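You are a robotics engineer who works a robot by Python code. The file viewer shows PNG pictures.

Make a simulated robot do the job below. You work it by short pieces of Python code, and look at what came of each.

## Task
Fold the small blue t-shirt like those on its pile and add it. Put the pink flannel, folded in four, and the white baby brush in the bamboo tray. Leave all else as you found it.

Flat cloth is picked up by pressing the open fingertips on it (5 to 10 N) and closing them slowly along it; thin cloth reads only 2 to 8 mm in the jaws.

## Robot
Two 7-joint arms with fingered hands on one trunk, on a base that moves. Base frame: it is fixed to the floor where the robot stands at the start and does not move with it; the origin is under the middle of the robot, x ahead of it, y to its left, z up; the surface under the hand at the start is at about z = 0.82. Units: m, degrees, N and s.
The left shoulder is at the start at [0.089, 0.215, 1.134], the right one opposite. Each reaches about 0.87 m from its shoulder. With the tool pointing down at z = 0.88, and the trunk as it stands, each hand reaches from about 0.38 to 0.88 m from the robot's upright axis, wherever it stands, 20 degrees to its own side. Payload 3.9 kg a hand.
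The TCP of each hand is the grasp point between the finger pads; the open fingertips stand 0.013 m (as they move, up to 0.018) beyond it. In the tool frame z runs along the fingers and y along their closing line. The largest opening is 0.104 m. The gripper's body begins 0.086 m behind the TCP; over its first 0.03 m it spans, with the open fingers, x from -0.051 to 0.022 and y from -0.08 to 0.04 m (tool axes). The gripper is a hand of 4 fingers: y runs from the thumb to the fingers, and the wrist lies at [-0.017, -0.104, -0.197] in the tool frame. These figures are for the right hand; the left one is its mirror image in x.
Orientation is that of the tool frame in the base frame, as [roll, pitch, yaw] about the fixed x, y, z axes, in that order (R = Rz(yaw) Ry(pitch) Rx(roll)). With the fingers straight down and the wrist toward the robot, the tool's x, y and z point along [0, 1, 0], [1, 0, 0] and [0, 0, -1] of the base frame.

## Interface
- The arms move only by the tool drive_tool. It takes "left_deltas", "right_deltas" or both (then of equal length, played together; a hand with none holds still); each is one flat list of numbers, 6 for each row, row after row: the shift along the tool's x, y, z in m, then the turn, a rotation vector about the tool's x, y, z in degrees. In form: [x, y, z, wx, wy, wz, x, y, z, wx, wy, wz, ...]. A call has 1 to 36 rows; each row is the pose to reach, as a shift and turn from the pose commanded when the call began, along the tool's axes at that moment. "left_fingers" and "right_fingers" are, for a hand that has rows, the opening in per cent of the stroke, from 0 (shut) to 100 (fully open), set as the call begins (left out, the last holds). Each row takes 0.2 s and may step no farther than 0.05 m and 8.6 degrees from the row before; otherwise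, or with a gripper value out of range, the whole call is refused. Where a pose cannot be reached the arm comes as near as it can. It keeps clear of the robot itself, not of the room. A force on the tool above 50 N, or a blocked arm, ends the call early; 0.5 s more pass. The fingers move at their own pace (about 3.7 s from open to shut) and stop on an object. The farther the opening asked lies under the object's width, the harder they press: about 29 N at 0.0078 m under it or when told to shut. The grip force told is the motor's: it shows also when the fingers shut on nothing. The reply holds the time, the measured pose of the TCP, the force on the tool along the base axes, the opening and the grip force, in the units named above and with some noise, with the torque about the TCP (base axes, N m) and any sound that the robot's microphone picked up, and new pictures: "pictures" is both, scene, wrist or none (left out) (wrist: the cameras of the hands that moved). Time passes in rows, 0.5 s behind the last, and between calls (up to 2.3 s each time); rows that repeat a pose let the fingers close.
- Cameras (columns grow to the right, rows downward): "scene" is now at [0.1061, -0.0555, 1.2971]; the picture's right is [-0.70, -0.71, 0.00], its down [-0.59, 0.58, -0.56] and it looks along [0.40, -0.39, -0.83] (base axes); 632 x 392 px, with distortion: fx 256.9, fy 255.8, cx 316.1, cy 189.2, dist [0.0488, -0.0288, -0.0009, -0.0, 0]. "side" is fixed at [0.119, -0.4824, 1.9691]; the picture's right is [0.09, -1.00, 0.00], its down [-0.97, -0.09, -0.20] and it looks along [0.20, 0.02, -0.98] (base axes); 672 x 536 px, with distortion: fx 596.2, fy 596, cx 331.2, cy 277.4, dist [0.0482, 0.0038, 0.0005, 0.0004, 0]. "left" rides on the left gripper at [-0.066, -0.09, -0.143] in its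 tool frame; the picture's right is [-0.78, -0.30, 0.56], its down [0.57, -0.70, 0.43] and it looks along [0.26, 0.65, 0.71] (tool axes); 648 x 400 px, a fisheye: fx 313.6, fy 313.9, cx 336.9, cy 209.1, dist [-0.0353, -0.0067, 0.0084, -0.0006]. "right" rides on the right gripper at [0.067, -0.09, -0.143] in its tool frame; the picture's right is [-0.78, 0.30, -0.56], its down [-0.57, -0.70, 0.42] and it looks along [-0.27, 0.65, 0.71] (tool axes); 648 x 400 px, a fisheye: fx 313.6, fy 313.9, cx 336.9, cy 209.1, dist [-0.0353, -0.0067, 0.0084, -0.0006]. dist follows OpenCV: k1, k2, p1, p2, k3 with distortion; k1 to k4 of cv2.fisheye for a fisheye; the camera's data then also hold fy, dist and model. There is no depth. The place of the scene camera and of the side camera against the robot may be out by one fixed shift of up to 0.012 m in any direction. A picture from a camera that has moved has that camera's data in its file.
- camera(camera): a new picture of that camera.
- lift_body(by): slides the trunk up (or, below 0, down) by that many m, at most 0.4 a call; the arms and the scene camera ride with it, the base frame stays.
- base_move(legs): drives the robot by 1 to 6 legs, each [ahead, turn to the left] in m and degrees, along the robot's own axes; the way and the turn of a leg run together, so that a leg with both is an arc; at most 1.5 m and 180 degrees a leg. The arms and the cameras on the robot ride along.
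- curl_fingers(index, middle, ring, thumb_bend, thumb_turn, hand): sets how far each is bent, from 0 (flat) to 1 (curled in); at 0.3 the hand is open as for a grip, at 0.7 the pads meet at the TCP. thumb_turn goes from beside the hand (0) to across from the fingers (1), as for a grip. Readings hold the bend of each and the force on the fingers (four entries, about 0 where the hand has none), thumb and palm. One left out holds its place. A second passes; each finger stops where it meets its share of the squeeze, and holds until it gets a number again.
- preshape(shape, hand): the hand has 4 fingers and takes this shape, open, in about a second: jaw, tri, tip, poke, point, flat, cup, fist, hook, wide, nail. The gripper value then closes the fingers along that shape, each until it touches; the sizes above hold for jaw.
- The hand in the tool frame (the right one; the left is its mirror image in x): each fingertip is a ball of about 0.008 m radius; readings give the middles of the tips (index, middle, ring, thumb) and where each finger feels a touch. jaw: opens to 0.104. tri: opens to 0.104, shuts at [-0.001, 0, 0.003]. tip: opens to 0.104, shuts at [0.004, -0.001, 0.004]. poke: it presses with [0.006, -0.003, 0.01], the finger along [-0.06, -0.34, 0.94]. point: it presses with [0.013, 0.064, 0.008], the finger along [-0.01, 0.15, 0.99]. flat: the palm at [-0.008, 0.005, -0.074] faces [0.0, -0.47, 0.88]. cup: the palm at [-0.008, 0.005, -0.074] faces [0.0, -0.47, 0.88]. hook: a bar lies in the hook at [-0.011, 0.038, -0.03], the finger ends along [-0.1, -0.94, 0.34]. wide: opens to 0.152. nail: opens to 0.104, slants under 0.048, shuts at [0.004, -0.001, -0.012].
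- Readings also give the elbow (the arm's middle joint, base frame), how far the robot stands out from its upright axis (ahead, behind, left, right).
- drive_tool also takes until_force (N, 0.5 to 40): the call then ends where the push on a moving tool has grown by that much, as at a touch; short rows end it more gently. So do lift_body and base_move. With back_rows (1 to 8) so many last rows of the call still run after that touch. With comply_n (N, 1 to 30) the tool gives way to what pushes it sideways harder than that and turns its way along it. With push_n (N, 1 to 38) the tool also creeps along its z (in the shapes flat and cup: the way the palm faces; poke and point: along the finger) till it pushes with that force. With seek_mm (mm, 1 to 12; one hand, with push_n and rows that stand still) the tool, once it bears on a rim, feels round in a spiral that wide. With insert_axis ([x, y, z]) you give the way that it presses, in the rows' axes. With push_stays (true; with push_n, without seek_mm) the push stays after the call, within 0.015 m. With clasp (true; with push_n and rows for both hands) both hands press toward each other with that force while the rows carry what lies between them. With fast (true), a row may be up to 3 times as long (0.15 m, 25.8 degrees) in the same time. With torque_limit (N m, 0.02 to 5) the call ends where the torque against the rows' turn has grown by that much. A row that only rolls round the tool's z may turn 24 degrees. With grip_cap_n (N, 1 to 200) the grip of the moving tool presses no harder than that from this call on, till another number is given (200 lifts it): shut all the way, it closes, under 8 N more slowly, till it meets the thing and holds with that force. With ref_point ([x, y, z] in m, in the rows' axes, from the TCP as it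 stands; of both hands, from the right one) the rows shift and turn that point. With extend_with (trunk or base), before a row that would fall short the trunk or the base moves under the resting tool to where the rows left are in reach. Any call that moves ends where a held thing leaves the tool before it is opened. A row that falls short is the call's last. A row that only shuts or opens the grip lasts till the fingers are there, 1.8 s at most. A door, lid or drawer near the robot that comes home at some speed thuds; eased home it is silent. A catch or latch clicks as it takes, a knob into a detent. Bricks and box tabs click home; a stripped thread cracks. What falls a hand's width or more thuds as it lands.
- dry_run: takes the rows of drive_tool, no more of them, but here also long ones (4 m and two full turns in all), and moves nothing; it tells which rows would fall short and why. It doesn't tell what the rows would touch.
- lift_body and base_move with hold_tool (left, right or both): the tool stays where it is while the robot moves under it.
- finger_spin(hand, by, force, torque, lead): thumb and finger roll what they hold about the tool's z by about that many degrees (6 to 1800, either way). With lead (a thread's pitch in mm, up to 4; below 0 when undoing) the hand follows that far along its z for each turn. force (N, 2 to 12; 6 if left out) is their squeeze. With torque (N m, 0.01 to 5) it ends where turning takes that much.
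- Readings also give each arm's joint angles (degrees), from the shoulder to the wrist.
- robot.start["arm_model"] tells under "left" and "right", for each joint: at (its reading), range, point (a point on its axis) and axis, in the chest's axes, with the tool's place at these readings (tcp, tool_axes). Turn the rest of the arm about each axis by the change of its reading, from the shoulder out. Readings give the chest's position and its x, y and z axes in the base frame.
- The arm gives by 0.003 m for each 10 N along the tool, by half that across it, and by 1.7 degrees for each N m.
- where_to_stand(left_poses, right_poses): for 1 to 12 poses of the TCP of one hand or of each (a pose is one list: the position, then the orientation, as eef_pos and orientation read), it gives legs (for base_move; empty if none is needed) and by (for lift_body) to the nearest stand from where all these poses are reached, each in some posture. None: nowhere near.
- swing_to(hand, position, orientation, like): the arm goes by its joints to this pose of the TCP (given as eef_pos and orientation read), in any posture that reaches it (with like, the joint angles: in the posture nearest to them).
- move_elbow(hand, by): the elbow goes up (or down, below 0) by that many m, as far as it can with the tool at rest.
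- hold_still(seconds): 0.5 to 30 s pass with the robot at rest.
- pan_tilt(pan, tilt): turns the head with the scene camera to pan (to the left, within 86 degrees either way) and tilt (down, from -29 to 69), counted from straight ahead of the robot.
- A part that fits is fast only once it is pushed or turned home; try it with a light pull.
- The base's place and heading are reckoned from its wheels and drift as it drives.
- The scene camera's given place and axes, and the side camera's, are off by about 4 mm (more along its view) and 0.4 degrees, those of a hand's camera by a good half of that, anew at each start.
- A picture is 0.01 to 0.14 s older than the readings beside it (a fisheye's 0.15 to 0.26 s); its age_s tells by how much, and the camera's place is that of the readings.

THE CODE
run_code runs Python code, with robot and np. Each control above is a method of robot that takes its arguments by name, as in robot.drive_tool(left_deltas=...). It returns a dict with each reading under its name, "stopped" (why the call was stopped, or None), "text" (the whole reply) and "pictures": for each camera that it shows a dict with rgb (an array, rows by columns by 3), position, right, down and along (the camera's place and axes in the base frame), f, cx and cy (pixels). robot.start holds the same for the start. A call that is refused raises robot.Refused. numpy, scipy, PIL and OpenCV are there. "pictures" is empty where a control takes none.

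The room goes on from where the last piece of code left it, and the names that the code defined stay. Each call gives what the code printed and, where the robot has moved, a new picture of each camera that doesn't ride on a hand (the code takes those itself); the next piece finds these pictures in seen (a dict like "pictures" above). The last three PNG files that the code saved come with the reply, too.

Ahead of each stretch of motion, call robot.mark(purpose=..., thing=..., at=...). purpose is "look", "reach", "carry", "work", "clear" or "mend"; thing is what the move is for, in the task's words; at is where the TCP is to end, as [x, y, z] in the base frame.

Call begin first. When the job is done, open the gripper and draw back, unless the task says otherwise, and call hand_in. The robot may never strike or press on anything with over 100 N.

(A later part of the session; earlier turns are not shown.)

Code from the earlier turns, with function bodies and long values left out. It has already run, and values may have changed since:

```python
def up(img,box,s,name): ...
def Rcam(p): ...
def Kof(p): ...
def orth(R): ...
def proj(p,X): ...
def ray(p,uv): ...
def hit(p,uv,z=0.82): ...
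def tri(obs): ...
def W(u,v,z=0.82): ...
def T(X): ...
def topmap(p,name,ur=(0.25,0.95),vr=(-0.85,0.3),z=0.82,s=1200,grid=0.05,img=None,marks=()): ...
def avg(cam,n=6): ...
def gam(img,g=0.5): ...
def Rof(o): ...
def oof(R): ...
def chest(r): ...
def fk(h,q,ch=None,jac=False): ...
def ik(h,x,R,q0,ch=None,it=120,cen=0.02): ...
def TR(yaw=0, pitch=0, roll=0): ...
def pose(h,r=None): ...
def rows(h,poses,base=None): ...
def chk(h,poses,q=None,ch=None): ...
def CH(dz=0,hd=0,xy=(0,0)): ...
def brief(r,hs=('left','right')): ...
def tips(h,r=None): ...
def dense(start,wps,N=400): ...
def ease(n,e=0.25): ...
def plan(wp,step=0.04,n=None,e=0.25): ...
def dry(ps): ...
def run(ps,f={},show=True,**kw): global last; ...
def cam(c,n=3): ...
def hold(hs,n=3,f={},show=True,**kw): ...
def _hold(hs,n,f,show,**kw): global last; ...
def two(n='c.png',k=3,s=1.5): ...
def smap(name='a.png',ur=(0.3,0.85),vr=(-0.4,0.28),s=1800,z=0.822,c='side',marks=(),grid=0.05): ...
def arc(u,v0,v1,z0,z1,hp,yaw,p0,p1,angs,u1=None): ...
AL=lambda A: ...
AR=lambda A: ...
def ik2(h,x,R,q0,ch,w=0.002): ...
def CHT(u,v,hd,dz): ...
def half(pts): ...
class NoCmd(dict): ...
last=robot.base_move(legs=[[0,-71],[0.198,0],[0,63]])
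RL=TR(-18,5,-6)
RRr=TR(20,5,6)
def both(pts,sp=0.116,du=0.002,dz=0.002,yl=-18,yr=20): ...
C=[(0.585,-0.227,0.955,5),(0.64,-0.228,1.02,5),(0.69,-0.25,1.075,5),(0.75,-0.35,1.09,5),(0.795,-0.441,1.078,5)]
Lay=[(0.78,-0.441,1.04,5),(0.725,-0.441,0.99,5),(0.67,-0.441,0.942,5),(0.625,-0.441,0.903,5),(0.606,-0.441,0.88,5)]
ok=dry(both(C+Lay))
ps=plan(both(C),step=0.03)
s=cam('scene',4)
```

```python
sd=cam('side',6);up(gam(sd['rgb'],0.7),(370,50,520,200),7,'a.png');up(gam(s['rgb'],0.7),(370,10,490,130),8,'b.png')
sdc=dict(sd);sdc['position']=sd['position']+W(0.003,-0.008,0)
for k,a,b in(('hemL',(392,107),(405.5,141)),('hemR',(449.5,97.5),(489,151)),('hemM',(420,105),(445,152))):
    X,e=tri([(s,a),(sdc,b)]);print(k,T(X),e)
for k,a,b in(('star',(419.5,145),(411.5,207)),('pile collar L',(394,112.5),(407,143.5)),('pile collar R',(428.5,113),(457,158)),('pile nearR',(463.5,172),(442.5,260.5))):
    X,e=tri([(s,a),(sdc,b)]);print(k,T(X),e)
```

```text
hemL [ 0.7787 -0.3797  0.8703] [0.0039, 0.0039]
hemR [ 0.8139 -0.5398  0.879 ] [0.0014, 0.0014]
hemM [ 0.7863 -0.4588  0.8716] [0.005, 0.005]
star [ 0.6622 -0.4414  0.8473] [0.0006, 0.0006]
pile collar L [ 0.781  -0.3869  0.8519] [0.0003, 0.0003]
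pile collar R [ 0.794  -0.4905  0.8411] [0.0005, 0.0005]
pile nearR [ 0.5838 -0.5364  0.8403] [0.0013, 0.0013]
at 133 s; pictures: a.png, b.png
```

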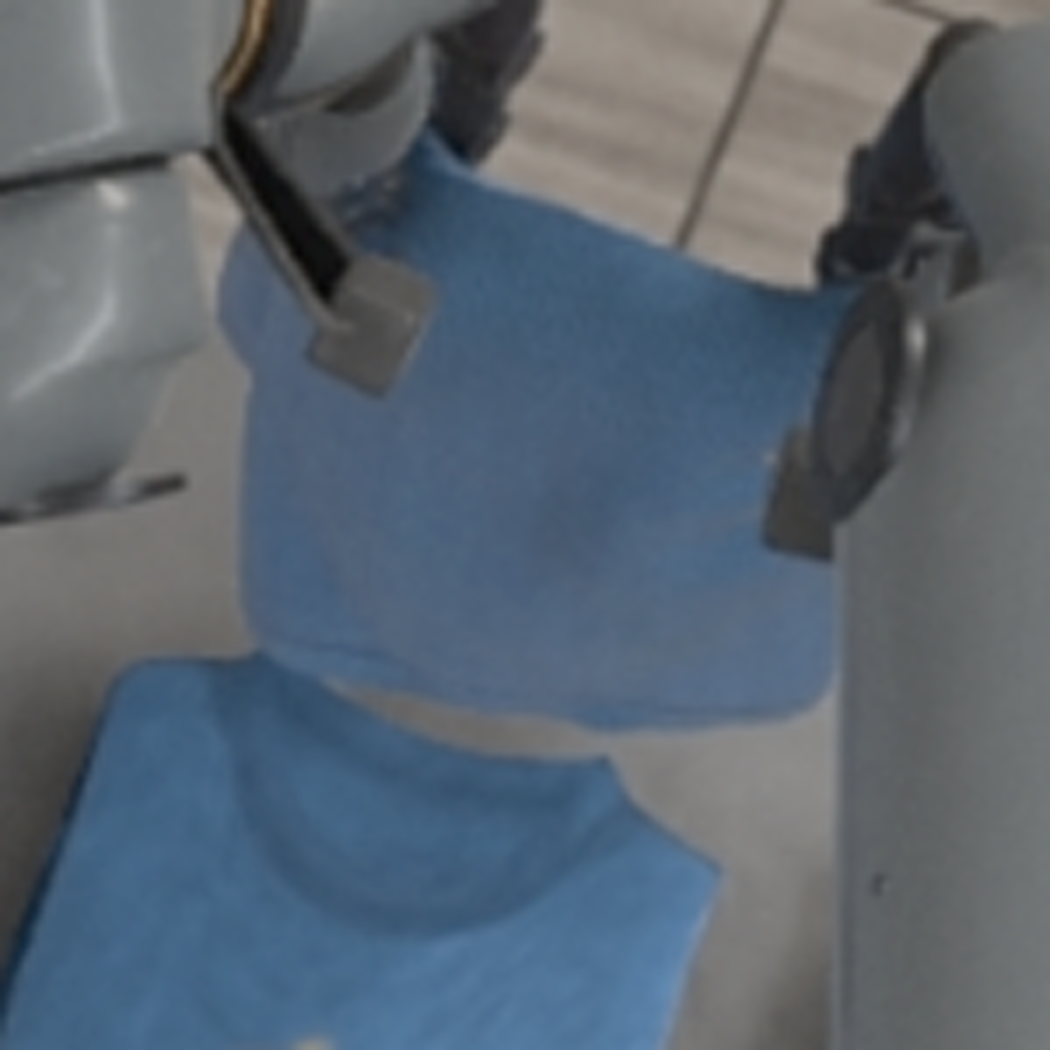

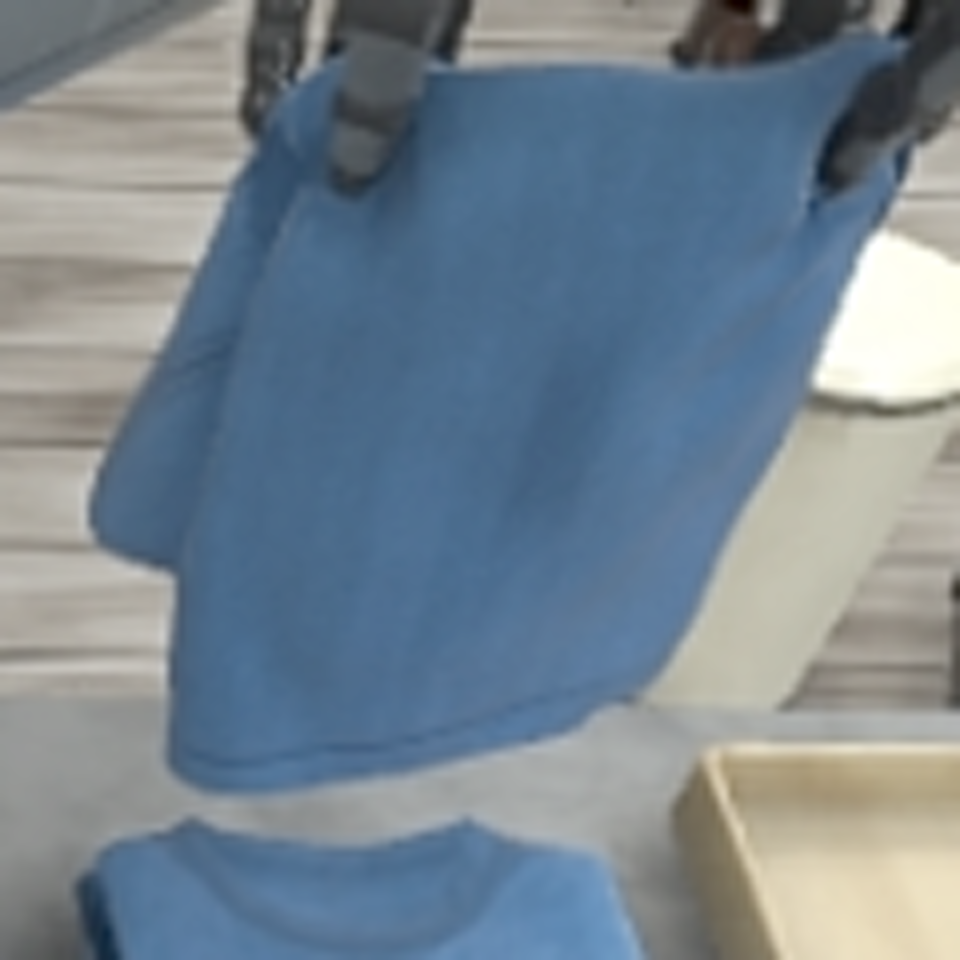

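```python
Lay=[(0.774,-0.438,1.063,5),(0.756,-0.438,1.04,5),(0.716,-0.438,0.999,5),(0.666,-0.439,0.95,5),(0.63,-0.44,0.913,5)]
ps=plan(both(Lay,sp=0.113,du=0.002),step=0.018);print(len(ps['left']))
if dry(ps): run(ps)
l,r=two();s=cam('scene',4);up(gam(s['rgb'],0.8),(330,30,530,210),5,'b.png');smap('a.png',ur=(0.5,0.88),vr=(-0.62,-0.26),s=2600,z=0.86,grid=0.02)
```

```text
17
dry: every row is in reach
t 136.6 stopped: None chest z 1.1786
  left T [ 0.6318 -0.3817  0.9132] ori [174.8, 5.9, 54.8] F [-0.8, -3.8, 0.3] w 0.0014 gf 28.1 ff [0.1, 0.0, 0.0, 0.0, 0.1, 0.0] q [ 59.  21. -67.  95.  23. -74.  75.] elb [0.44 0.03 1.05]
  right T [ 0.6296 -0.4982  0.9122] ori [174.7, -5.7, 93.9] F [0.9, 3.7, 0.1] w 0.0016 gf 29.5 ff [0.0, 0.0, 0.0, 0.0, 0.1, 0.0] q [ 76.  85. -95. 113.  75. -22.  29.] elb [ 0.22 -0.68  1.23]
   | left joints allow a turn about the tool's z of: [130.0, -70.0]
   | right joints allow a turn about the tool's z of: [0.0, 0.0]
at 137 s; pictures: scene, side, c.png, b.png, a.png
```

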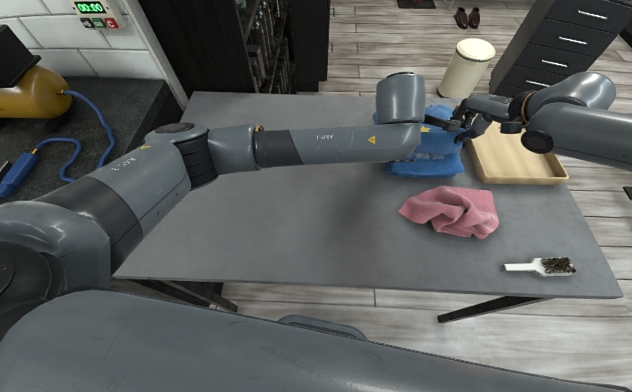

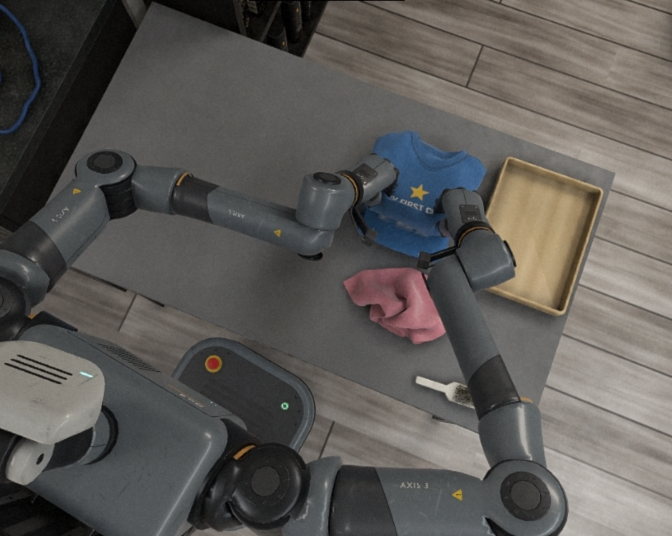

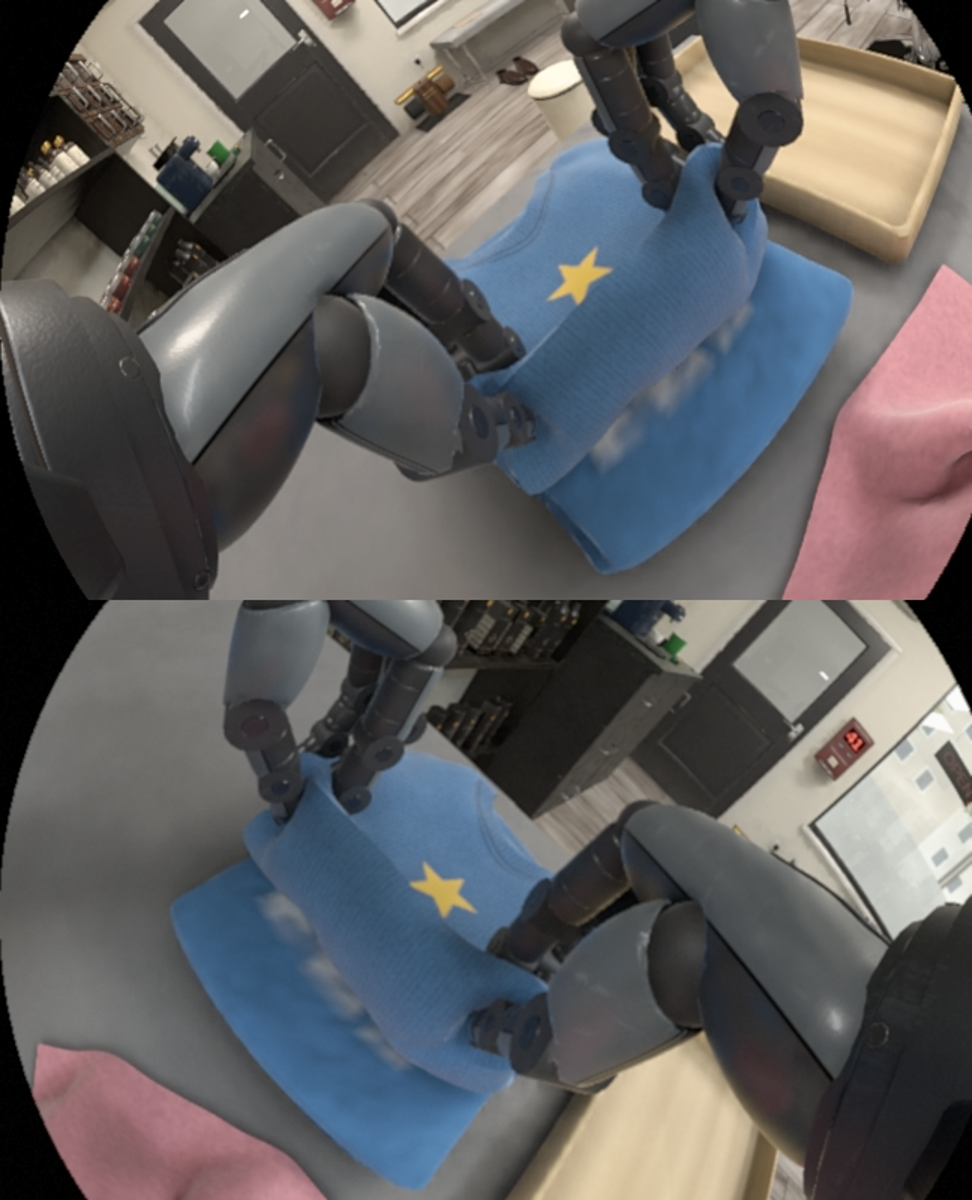

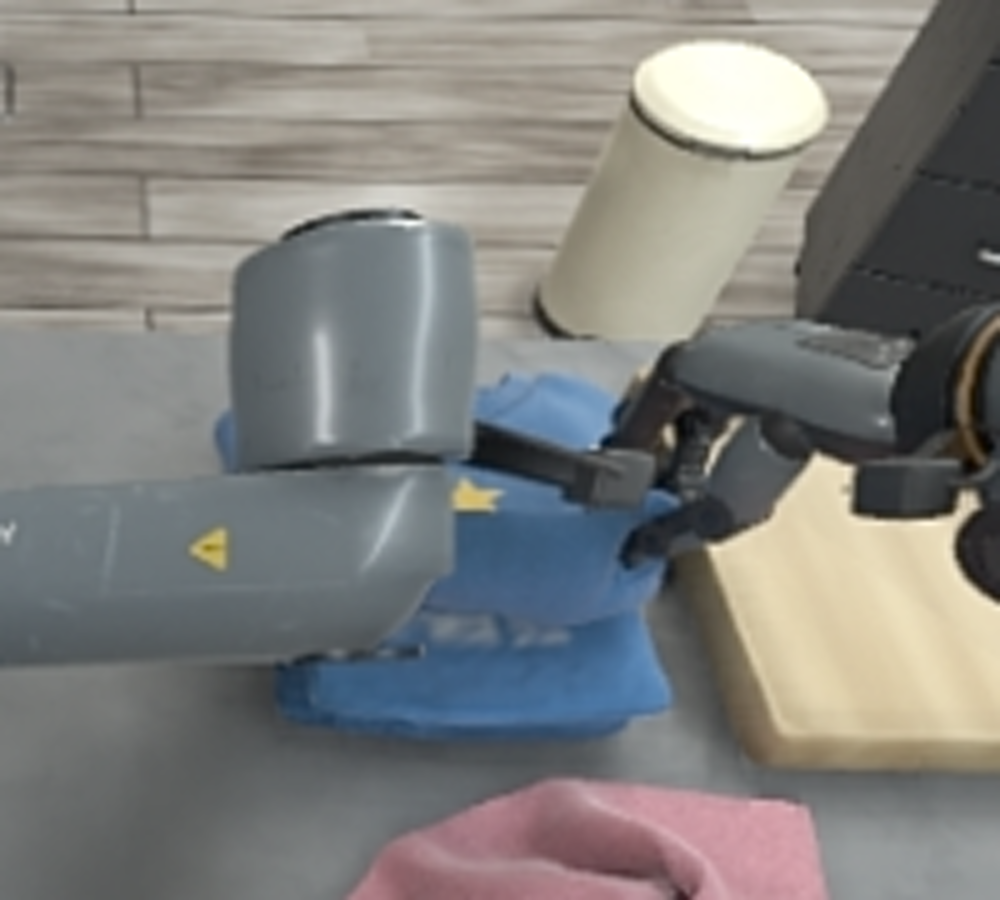

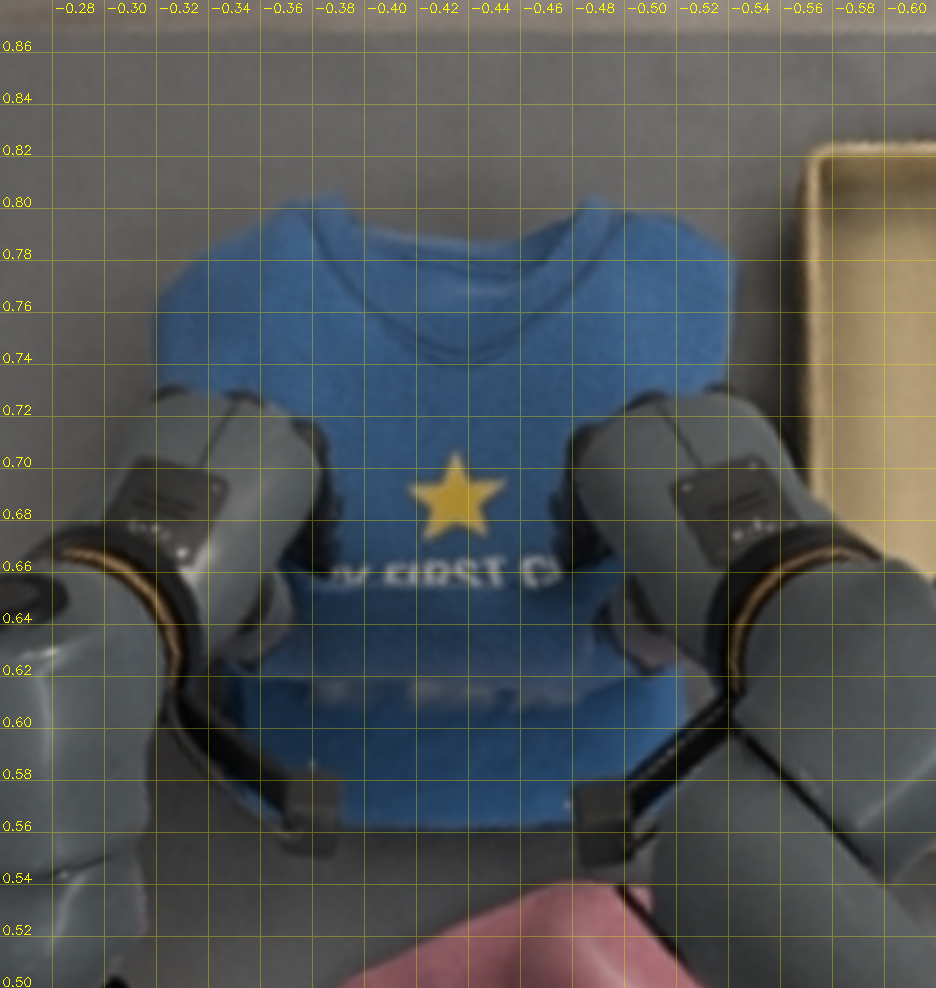

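```python
sd=cam('side',10);up(gam(sd['rgb'],0.7),(340,110,510,280),6,'a.png')
l=cam('left',8);r=cam('right',8)
up(gam(l['rgb'],0.8),(280,60,600,400),3.2,'b.png');up(gam(r['rgb'],0.8),(90,70,420,400),3.2,'c.png')
```

```text
at 137 s; pictures: a.png, b.png, c.png
```

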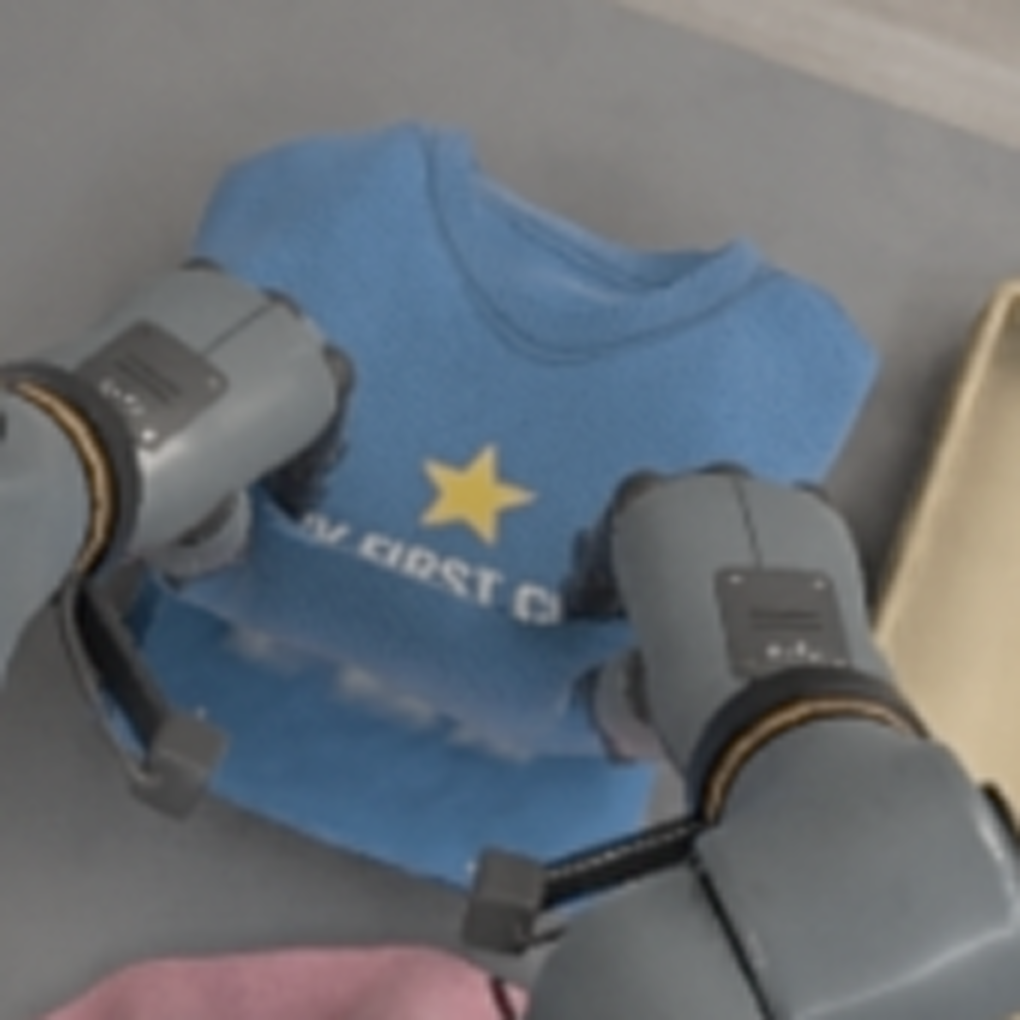

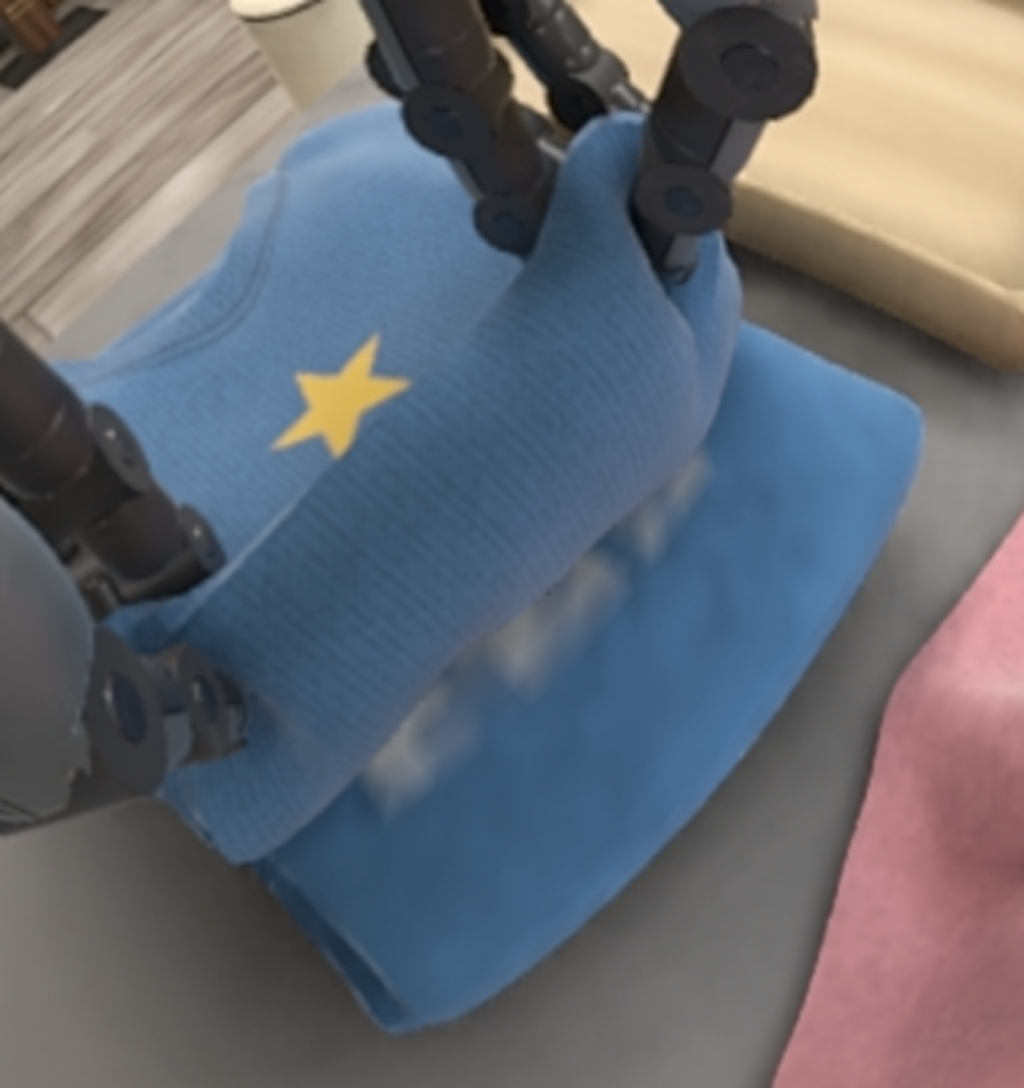

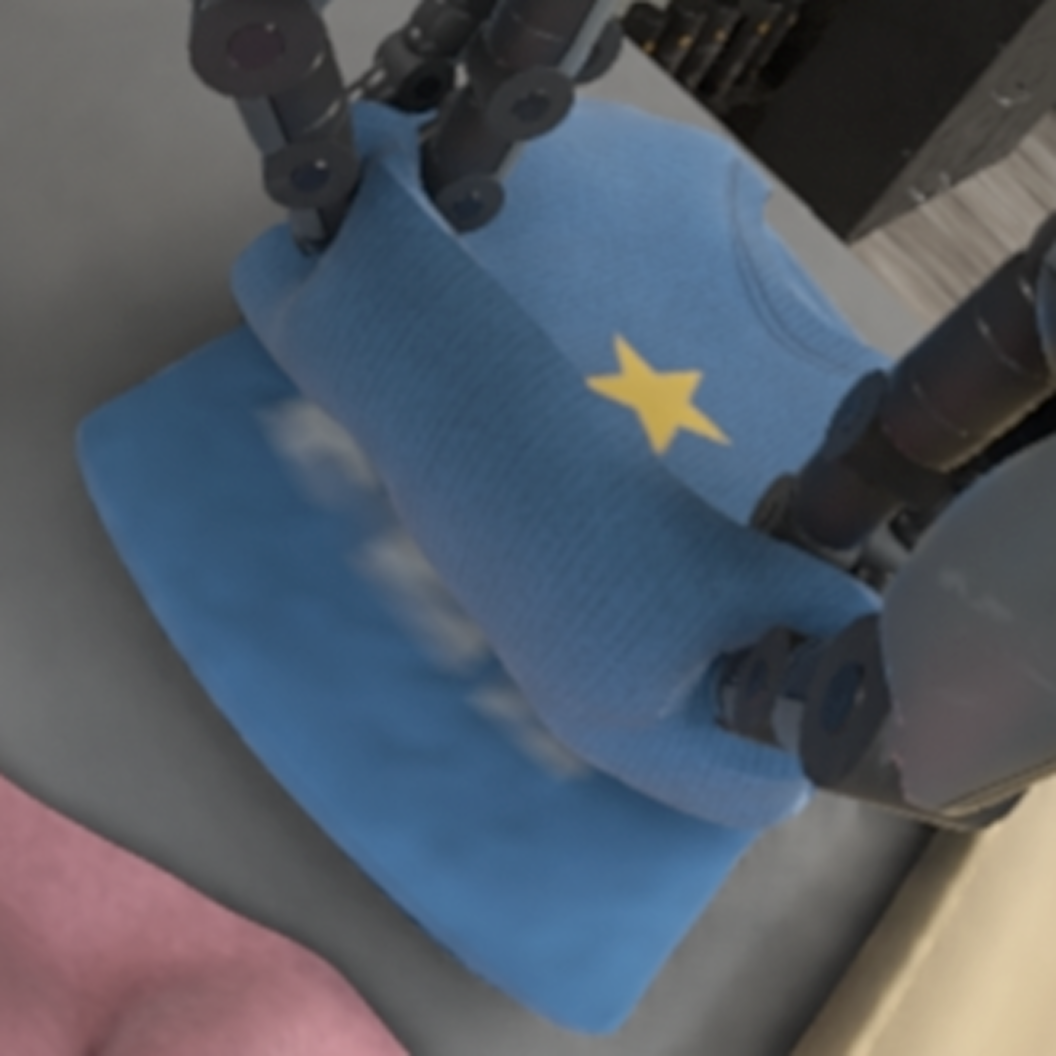

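```python
Lay=[(0.61,-0.441,0.896,5),(0.601,-0.441,0.878,5),(0.602,-0.441,0.871,5)]
ps=plan(both(Lay,sp=0.116,du=0.002),step=0.014)
if dry(ps): run(ps)
l,r=two();smap('a.png',ur=(0.5,0.88),vr=(-0.62,-0.26),s=2600,z=0.87,grid=0.02)
```

```text
dry: every row is in reach
t 138.1 stopped: None chest z 1.1792
  left T [ 0.6031 -0.3834  0.8816] ori [173.9, 6.1, 54.7] F [2.5, -4.1, 14.4] w 0.0016 gf 29.0 ff [0.0, 0.1, 0.0, 0.0, 0.0, 0.1] q [ 54.  20. -70.  97.  17. -74.  79.] elb [0.42 0.03 1.03]
  right T [ 0.6024 -0.4986  0.8791] ori [174.2, -5.5, 94.1] F [0.1, 2.8, 13.5] w 0.0016 gf 28.8 ff [0.0, 0.0, 0.0, 0.0, 0.0, 0.0] q [ 68.  86. -94. 116.  61. -18.  38.] elb [ 0.21 -0.69  1.22]
   | left joints allow a turn about the tool's z of: [140.0, -70.0]
   | right joints allow a turn about the tool's z of: [60.0, 0.0]
at 138 s; pictures: scene, side, c.png, a.png
```

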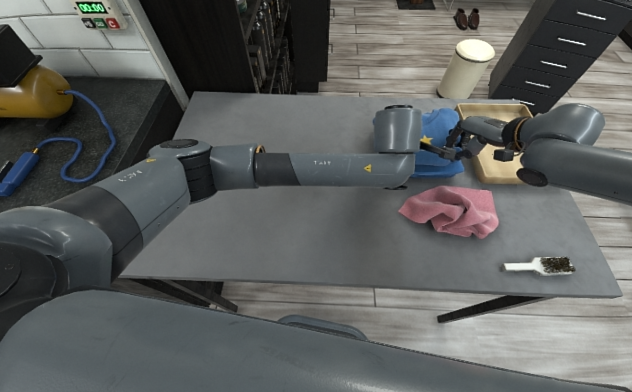

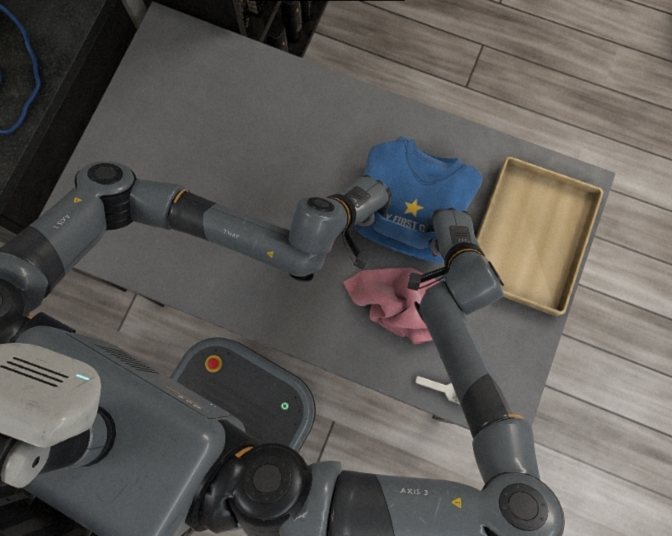

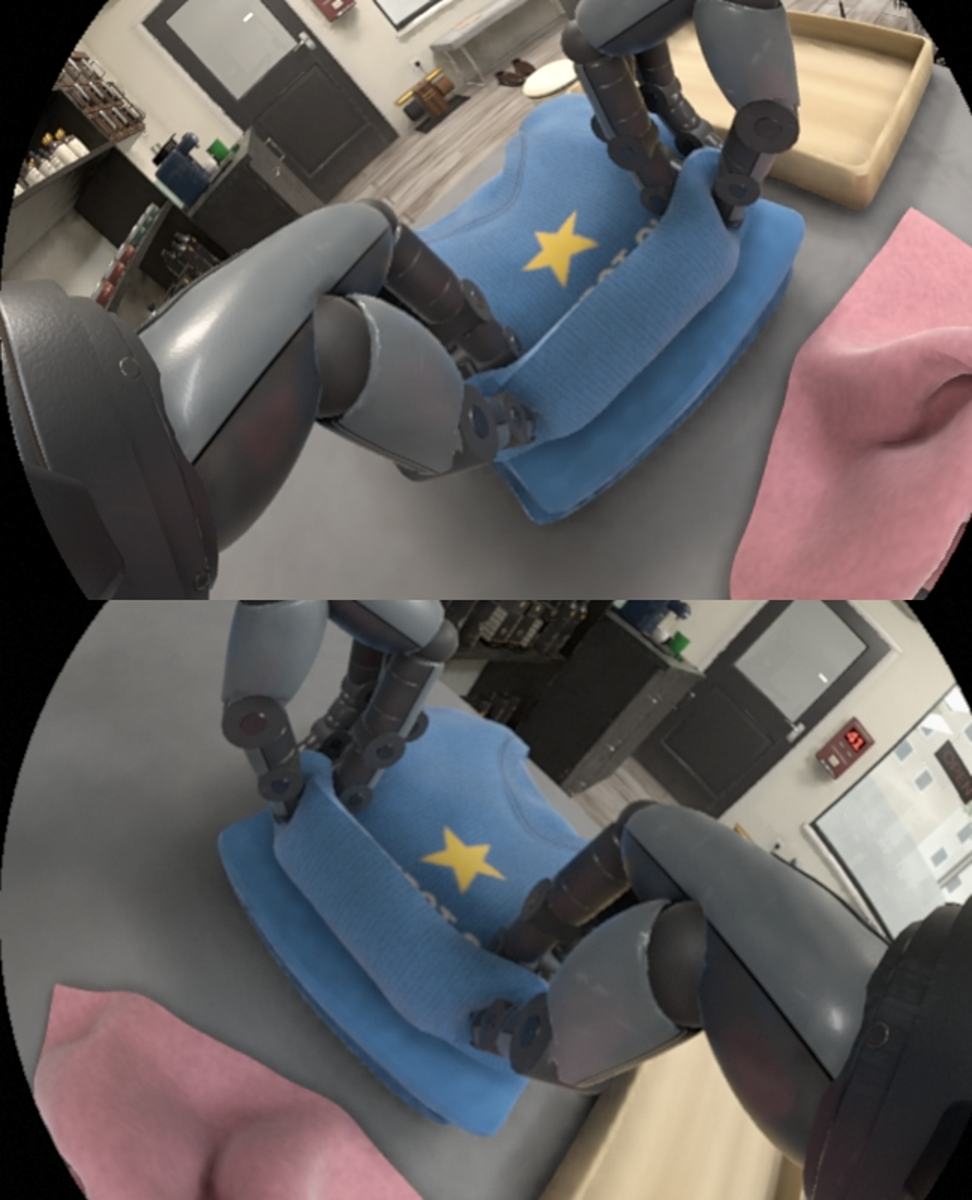

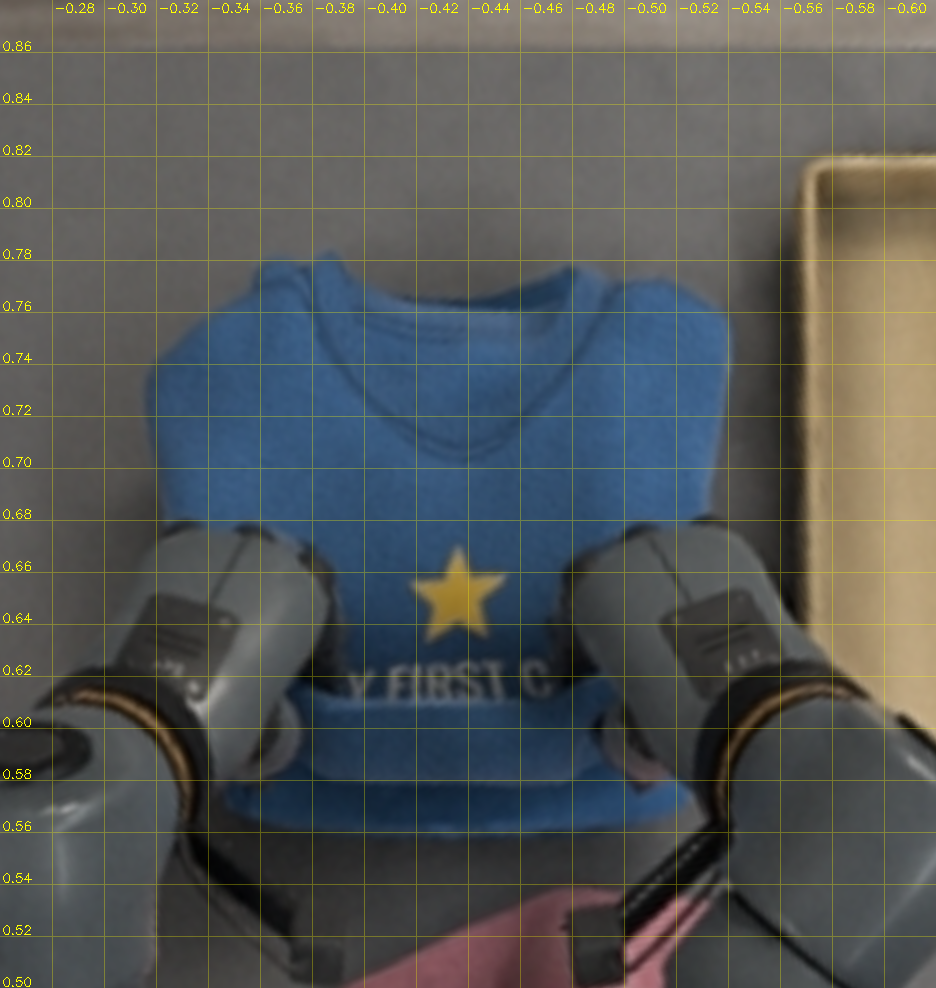

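```python
robot.mark(purpose='clear',thing='small blue t-shirt, on its pile',at=list(W(0.58,-0.56,0.96)))
def rel(h,ds):
    x,R=pose(h);return [(x+W(*d),R) for d in ds]
ds=[(0,0,0.009),(-0.003,0,0.009),(-0.006,0,0.009),(-0.009,0,0.009),(-0.012,0,0.009),(-0.012,0,0.010)]
run({'left':rel('left',ds),'right':rel('right',ds)},{'left':40,'right':40})
ps=plan({'left':[(W(0.588,-0.378,0.92),TR(-18,5,-6)),(W(0.58,-0.30,0.955),TR(-35,3,-3)),(W(0.58,-0.23,0.955),TR(-45,0,0))],
 'right':[(W(0.587,-0.504,0.92),TR(20,5,6)),(W(0.575,-0.57,0.955),TR(40,3,3)),(W(0.56,-0.63,0.955),TR(55,0,0))]},step=0.04)
if dry(ps): run(ps)
l,r=two();sd=smap('a.png',ur=(0.5,0.88),vr=(-0.62,-0.26),s=2600,z=0.875,grid=0.02);s=cam('scene',6);up(gam(s['rgb'],0.8),(350,80,500,200),7,'b.png')
```

```text
t 139.9 stopped: None chest z 1.1797
  left T [ 0.5919 -0.3811  0.8829] ori [174.6, 5.8, 54.9] F [0.8, -0.4, 2.8] w 0.0437 gf 0.0 ff [0.0, 0.0, 0.0, 0.0, 0.0, 0.1] q [ 54.  21. -71. 100.  18. -76.  80.] elb [0.42 0.03 1.03]
  right T [ 0.5889 -0.5001  0.8801] ori [175.1, -5.8, 93.9] F [0.5, -0.1, 0.8] w 0.0442 gf 0.0 ff [0.0, 0.0, 0.0, 0.0, 0.0, 0.0] q [ 70.  88. -97. 118.  60. -17.  39.] elb [ 0.2  -0.69  1.23]
   | left joints allow a turn about the tool's z of: [150.0, -70.0]
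   | right joints allow a turn about the tool's z of: [60.0, 0.0]
dry: every row is in reach
t 142.3 stopped: None chest z 1.1792
  left T [ 0.58   -0.2316  0.9537] ori [-179.8, 0.6, 28.3] F [0.2, -0.4, 0.1] w 0.0416 gf 0.0 ff [0.1, 0.0, 0.0, 0.0, 0.1, 0.0] q [ 50.  52. -55. 126.  48. -70.  42.] elb [0.4  0.18 1.09]
  right T [ 0.5592 -0.6296  0.955 ] ori [179.8, -0.1, 128.2] F [-0.2, -0.3, 0.1] w 0.0414 gf 0.0 ff [0.0, 0.0, 0.0, 0.0, 0.1, 0.0] q [ 75.  94. -83.  95. 136. -55. -61.] elb [ 0.18 -0.69  1.25]
   | left joints allow a turn about the tool's z of: [210.0, -120.0]
   | right joints allow a turn about the tool's z of: [190.0, -140.0]
at 142 s; pictures: scene, side, c.png, a.png, b.png
```

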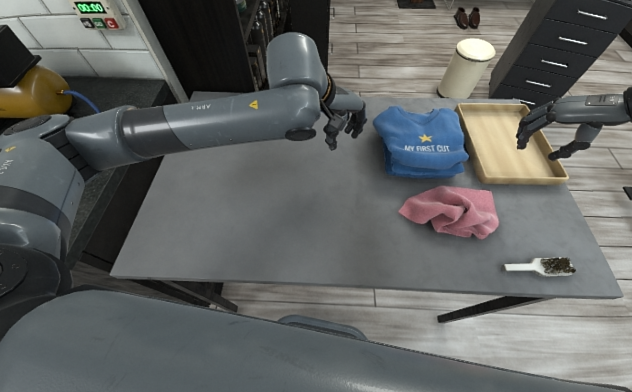

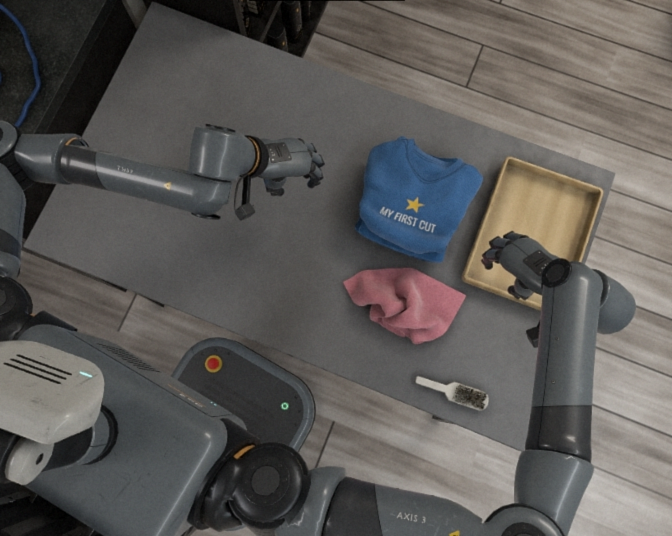

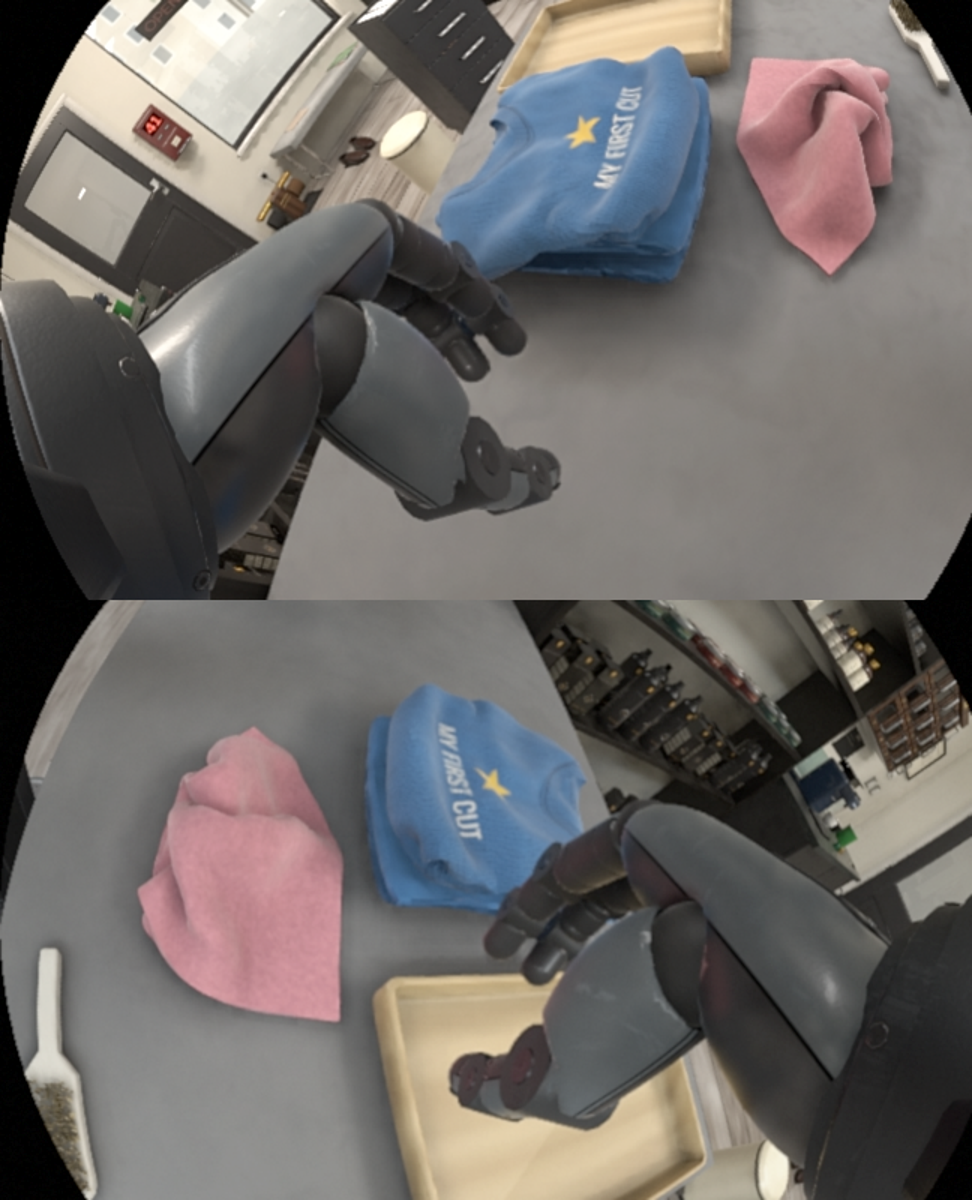

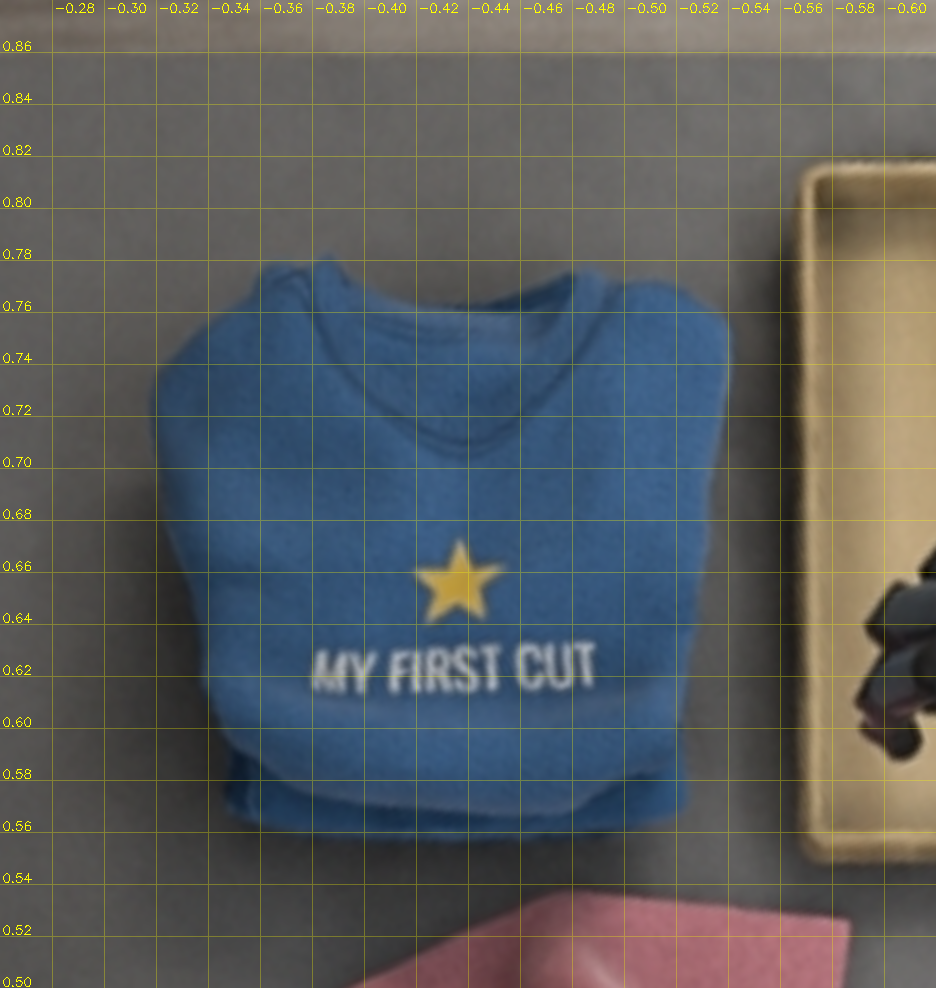

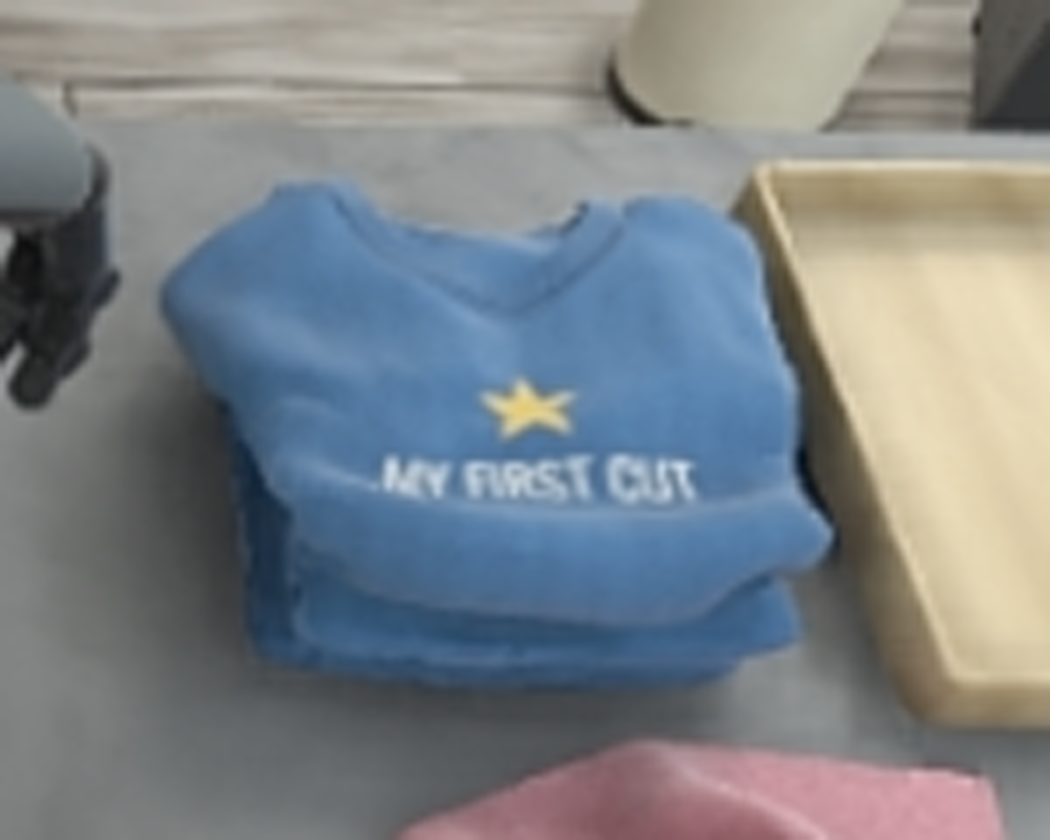

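```python
l=cam('left',8);r=cam('right',8);sd=cam('side',8);s=cam('scene',8)
sdc=dict(sd);sdc['position']=sd['position']+W(0.003,-0.008,0)
def blob(p,box,kind='y'):
    x0,y0,x1,y1=box;im=p['rgb'][y0:y1,x0:x1].astype(float)
    w=np.clip(im[...,0]-im[...,2]-20,0,None);yy,xx=np.mgrid[y0:y1,x0:x1];return ((w*xx).sum()/w.sum(),(w*yy).sum()/w.sum())
ob=[(sdc,blob(sd,(403,194,426,216))),(s,blob(s,(415,130,436,147))),(l,blob(l,(372,72,404,102))),(r,blob(r,(315,105,345,138)))]
X,e=tri(ob);print('star',T(X),e)
up(gam(l['rgb'],0.75),(270,10,500,210),5,'a.png');up(gam(r['rgb'],0.75),(225,40,410,225),5.5,'b.png');up(gam(sd['rgb'],0.7),(345,125,495,275),7,'c.png')
```

```text
star [ 0.6484 -0.4413  0.8884] [0.005, 0.0034, 0.003, 0.0042]
at 142 s; pictures: a.png, b.png, c.png
```

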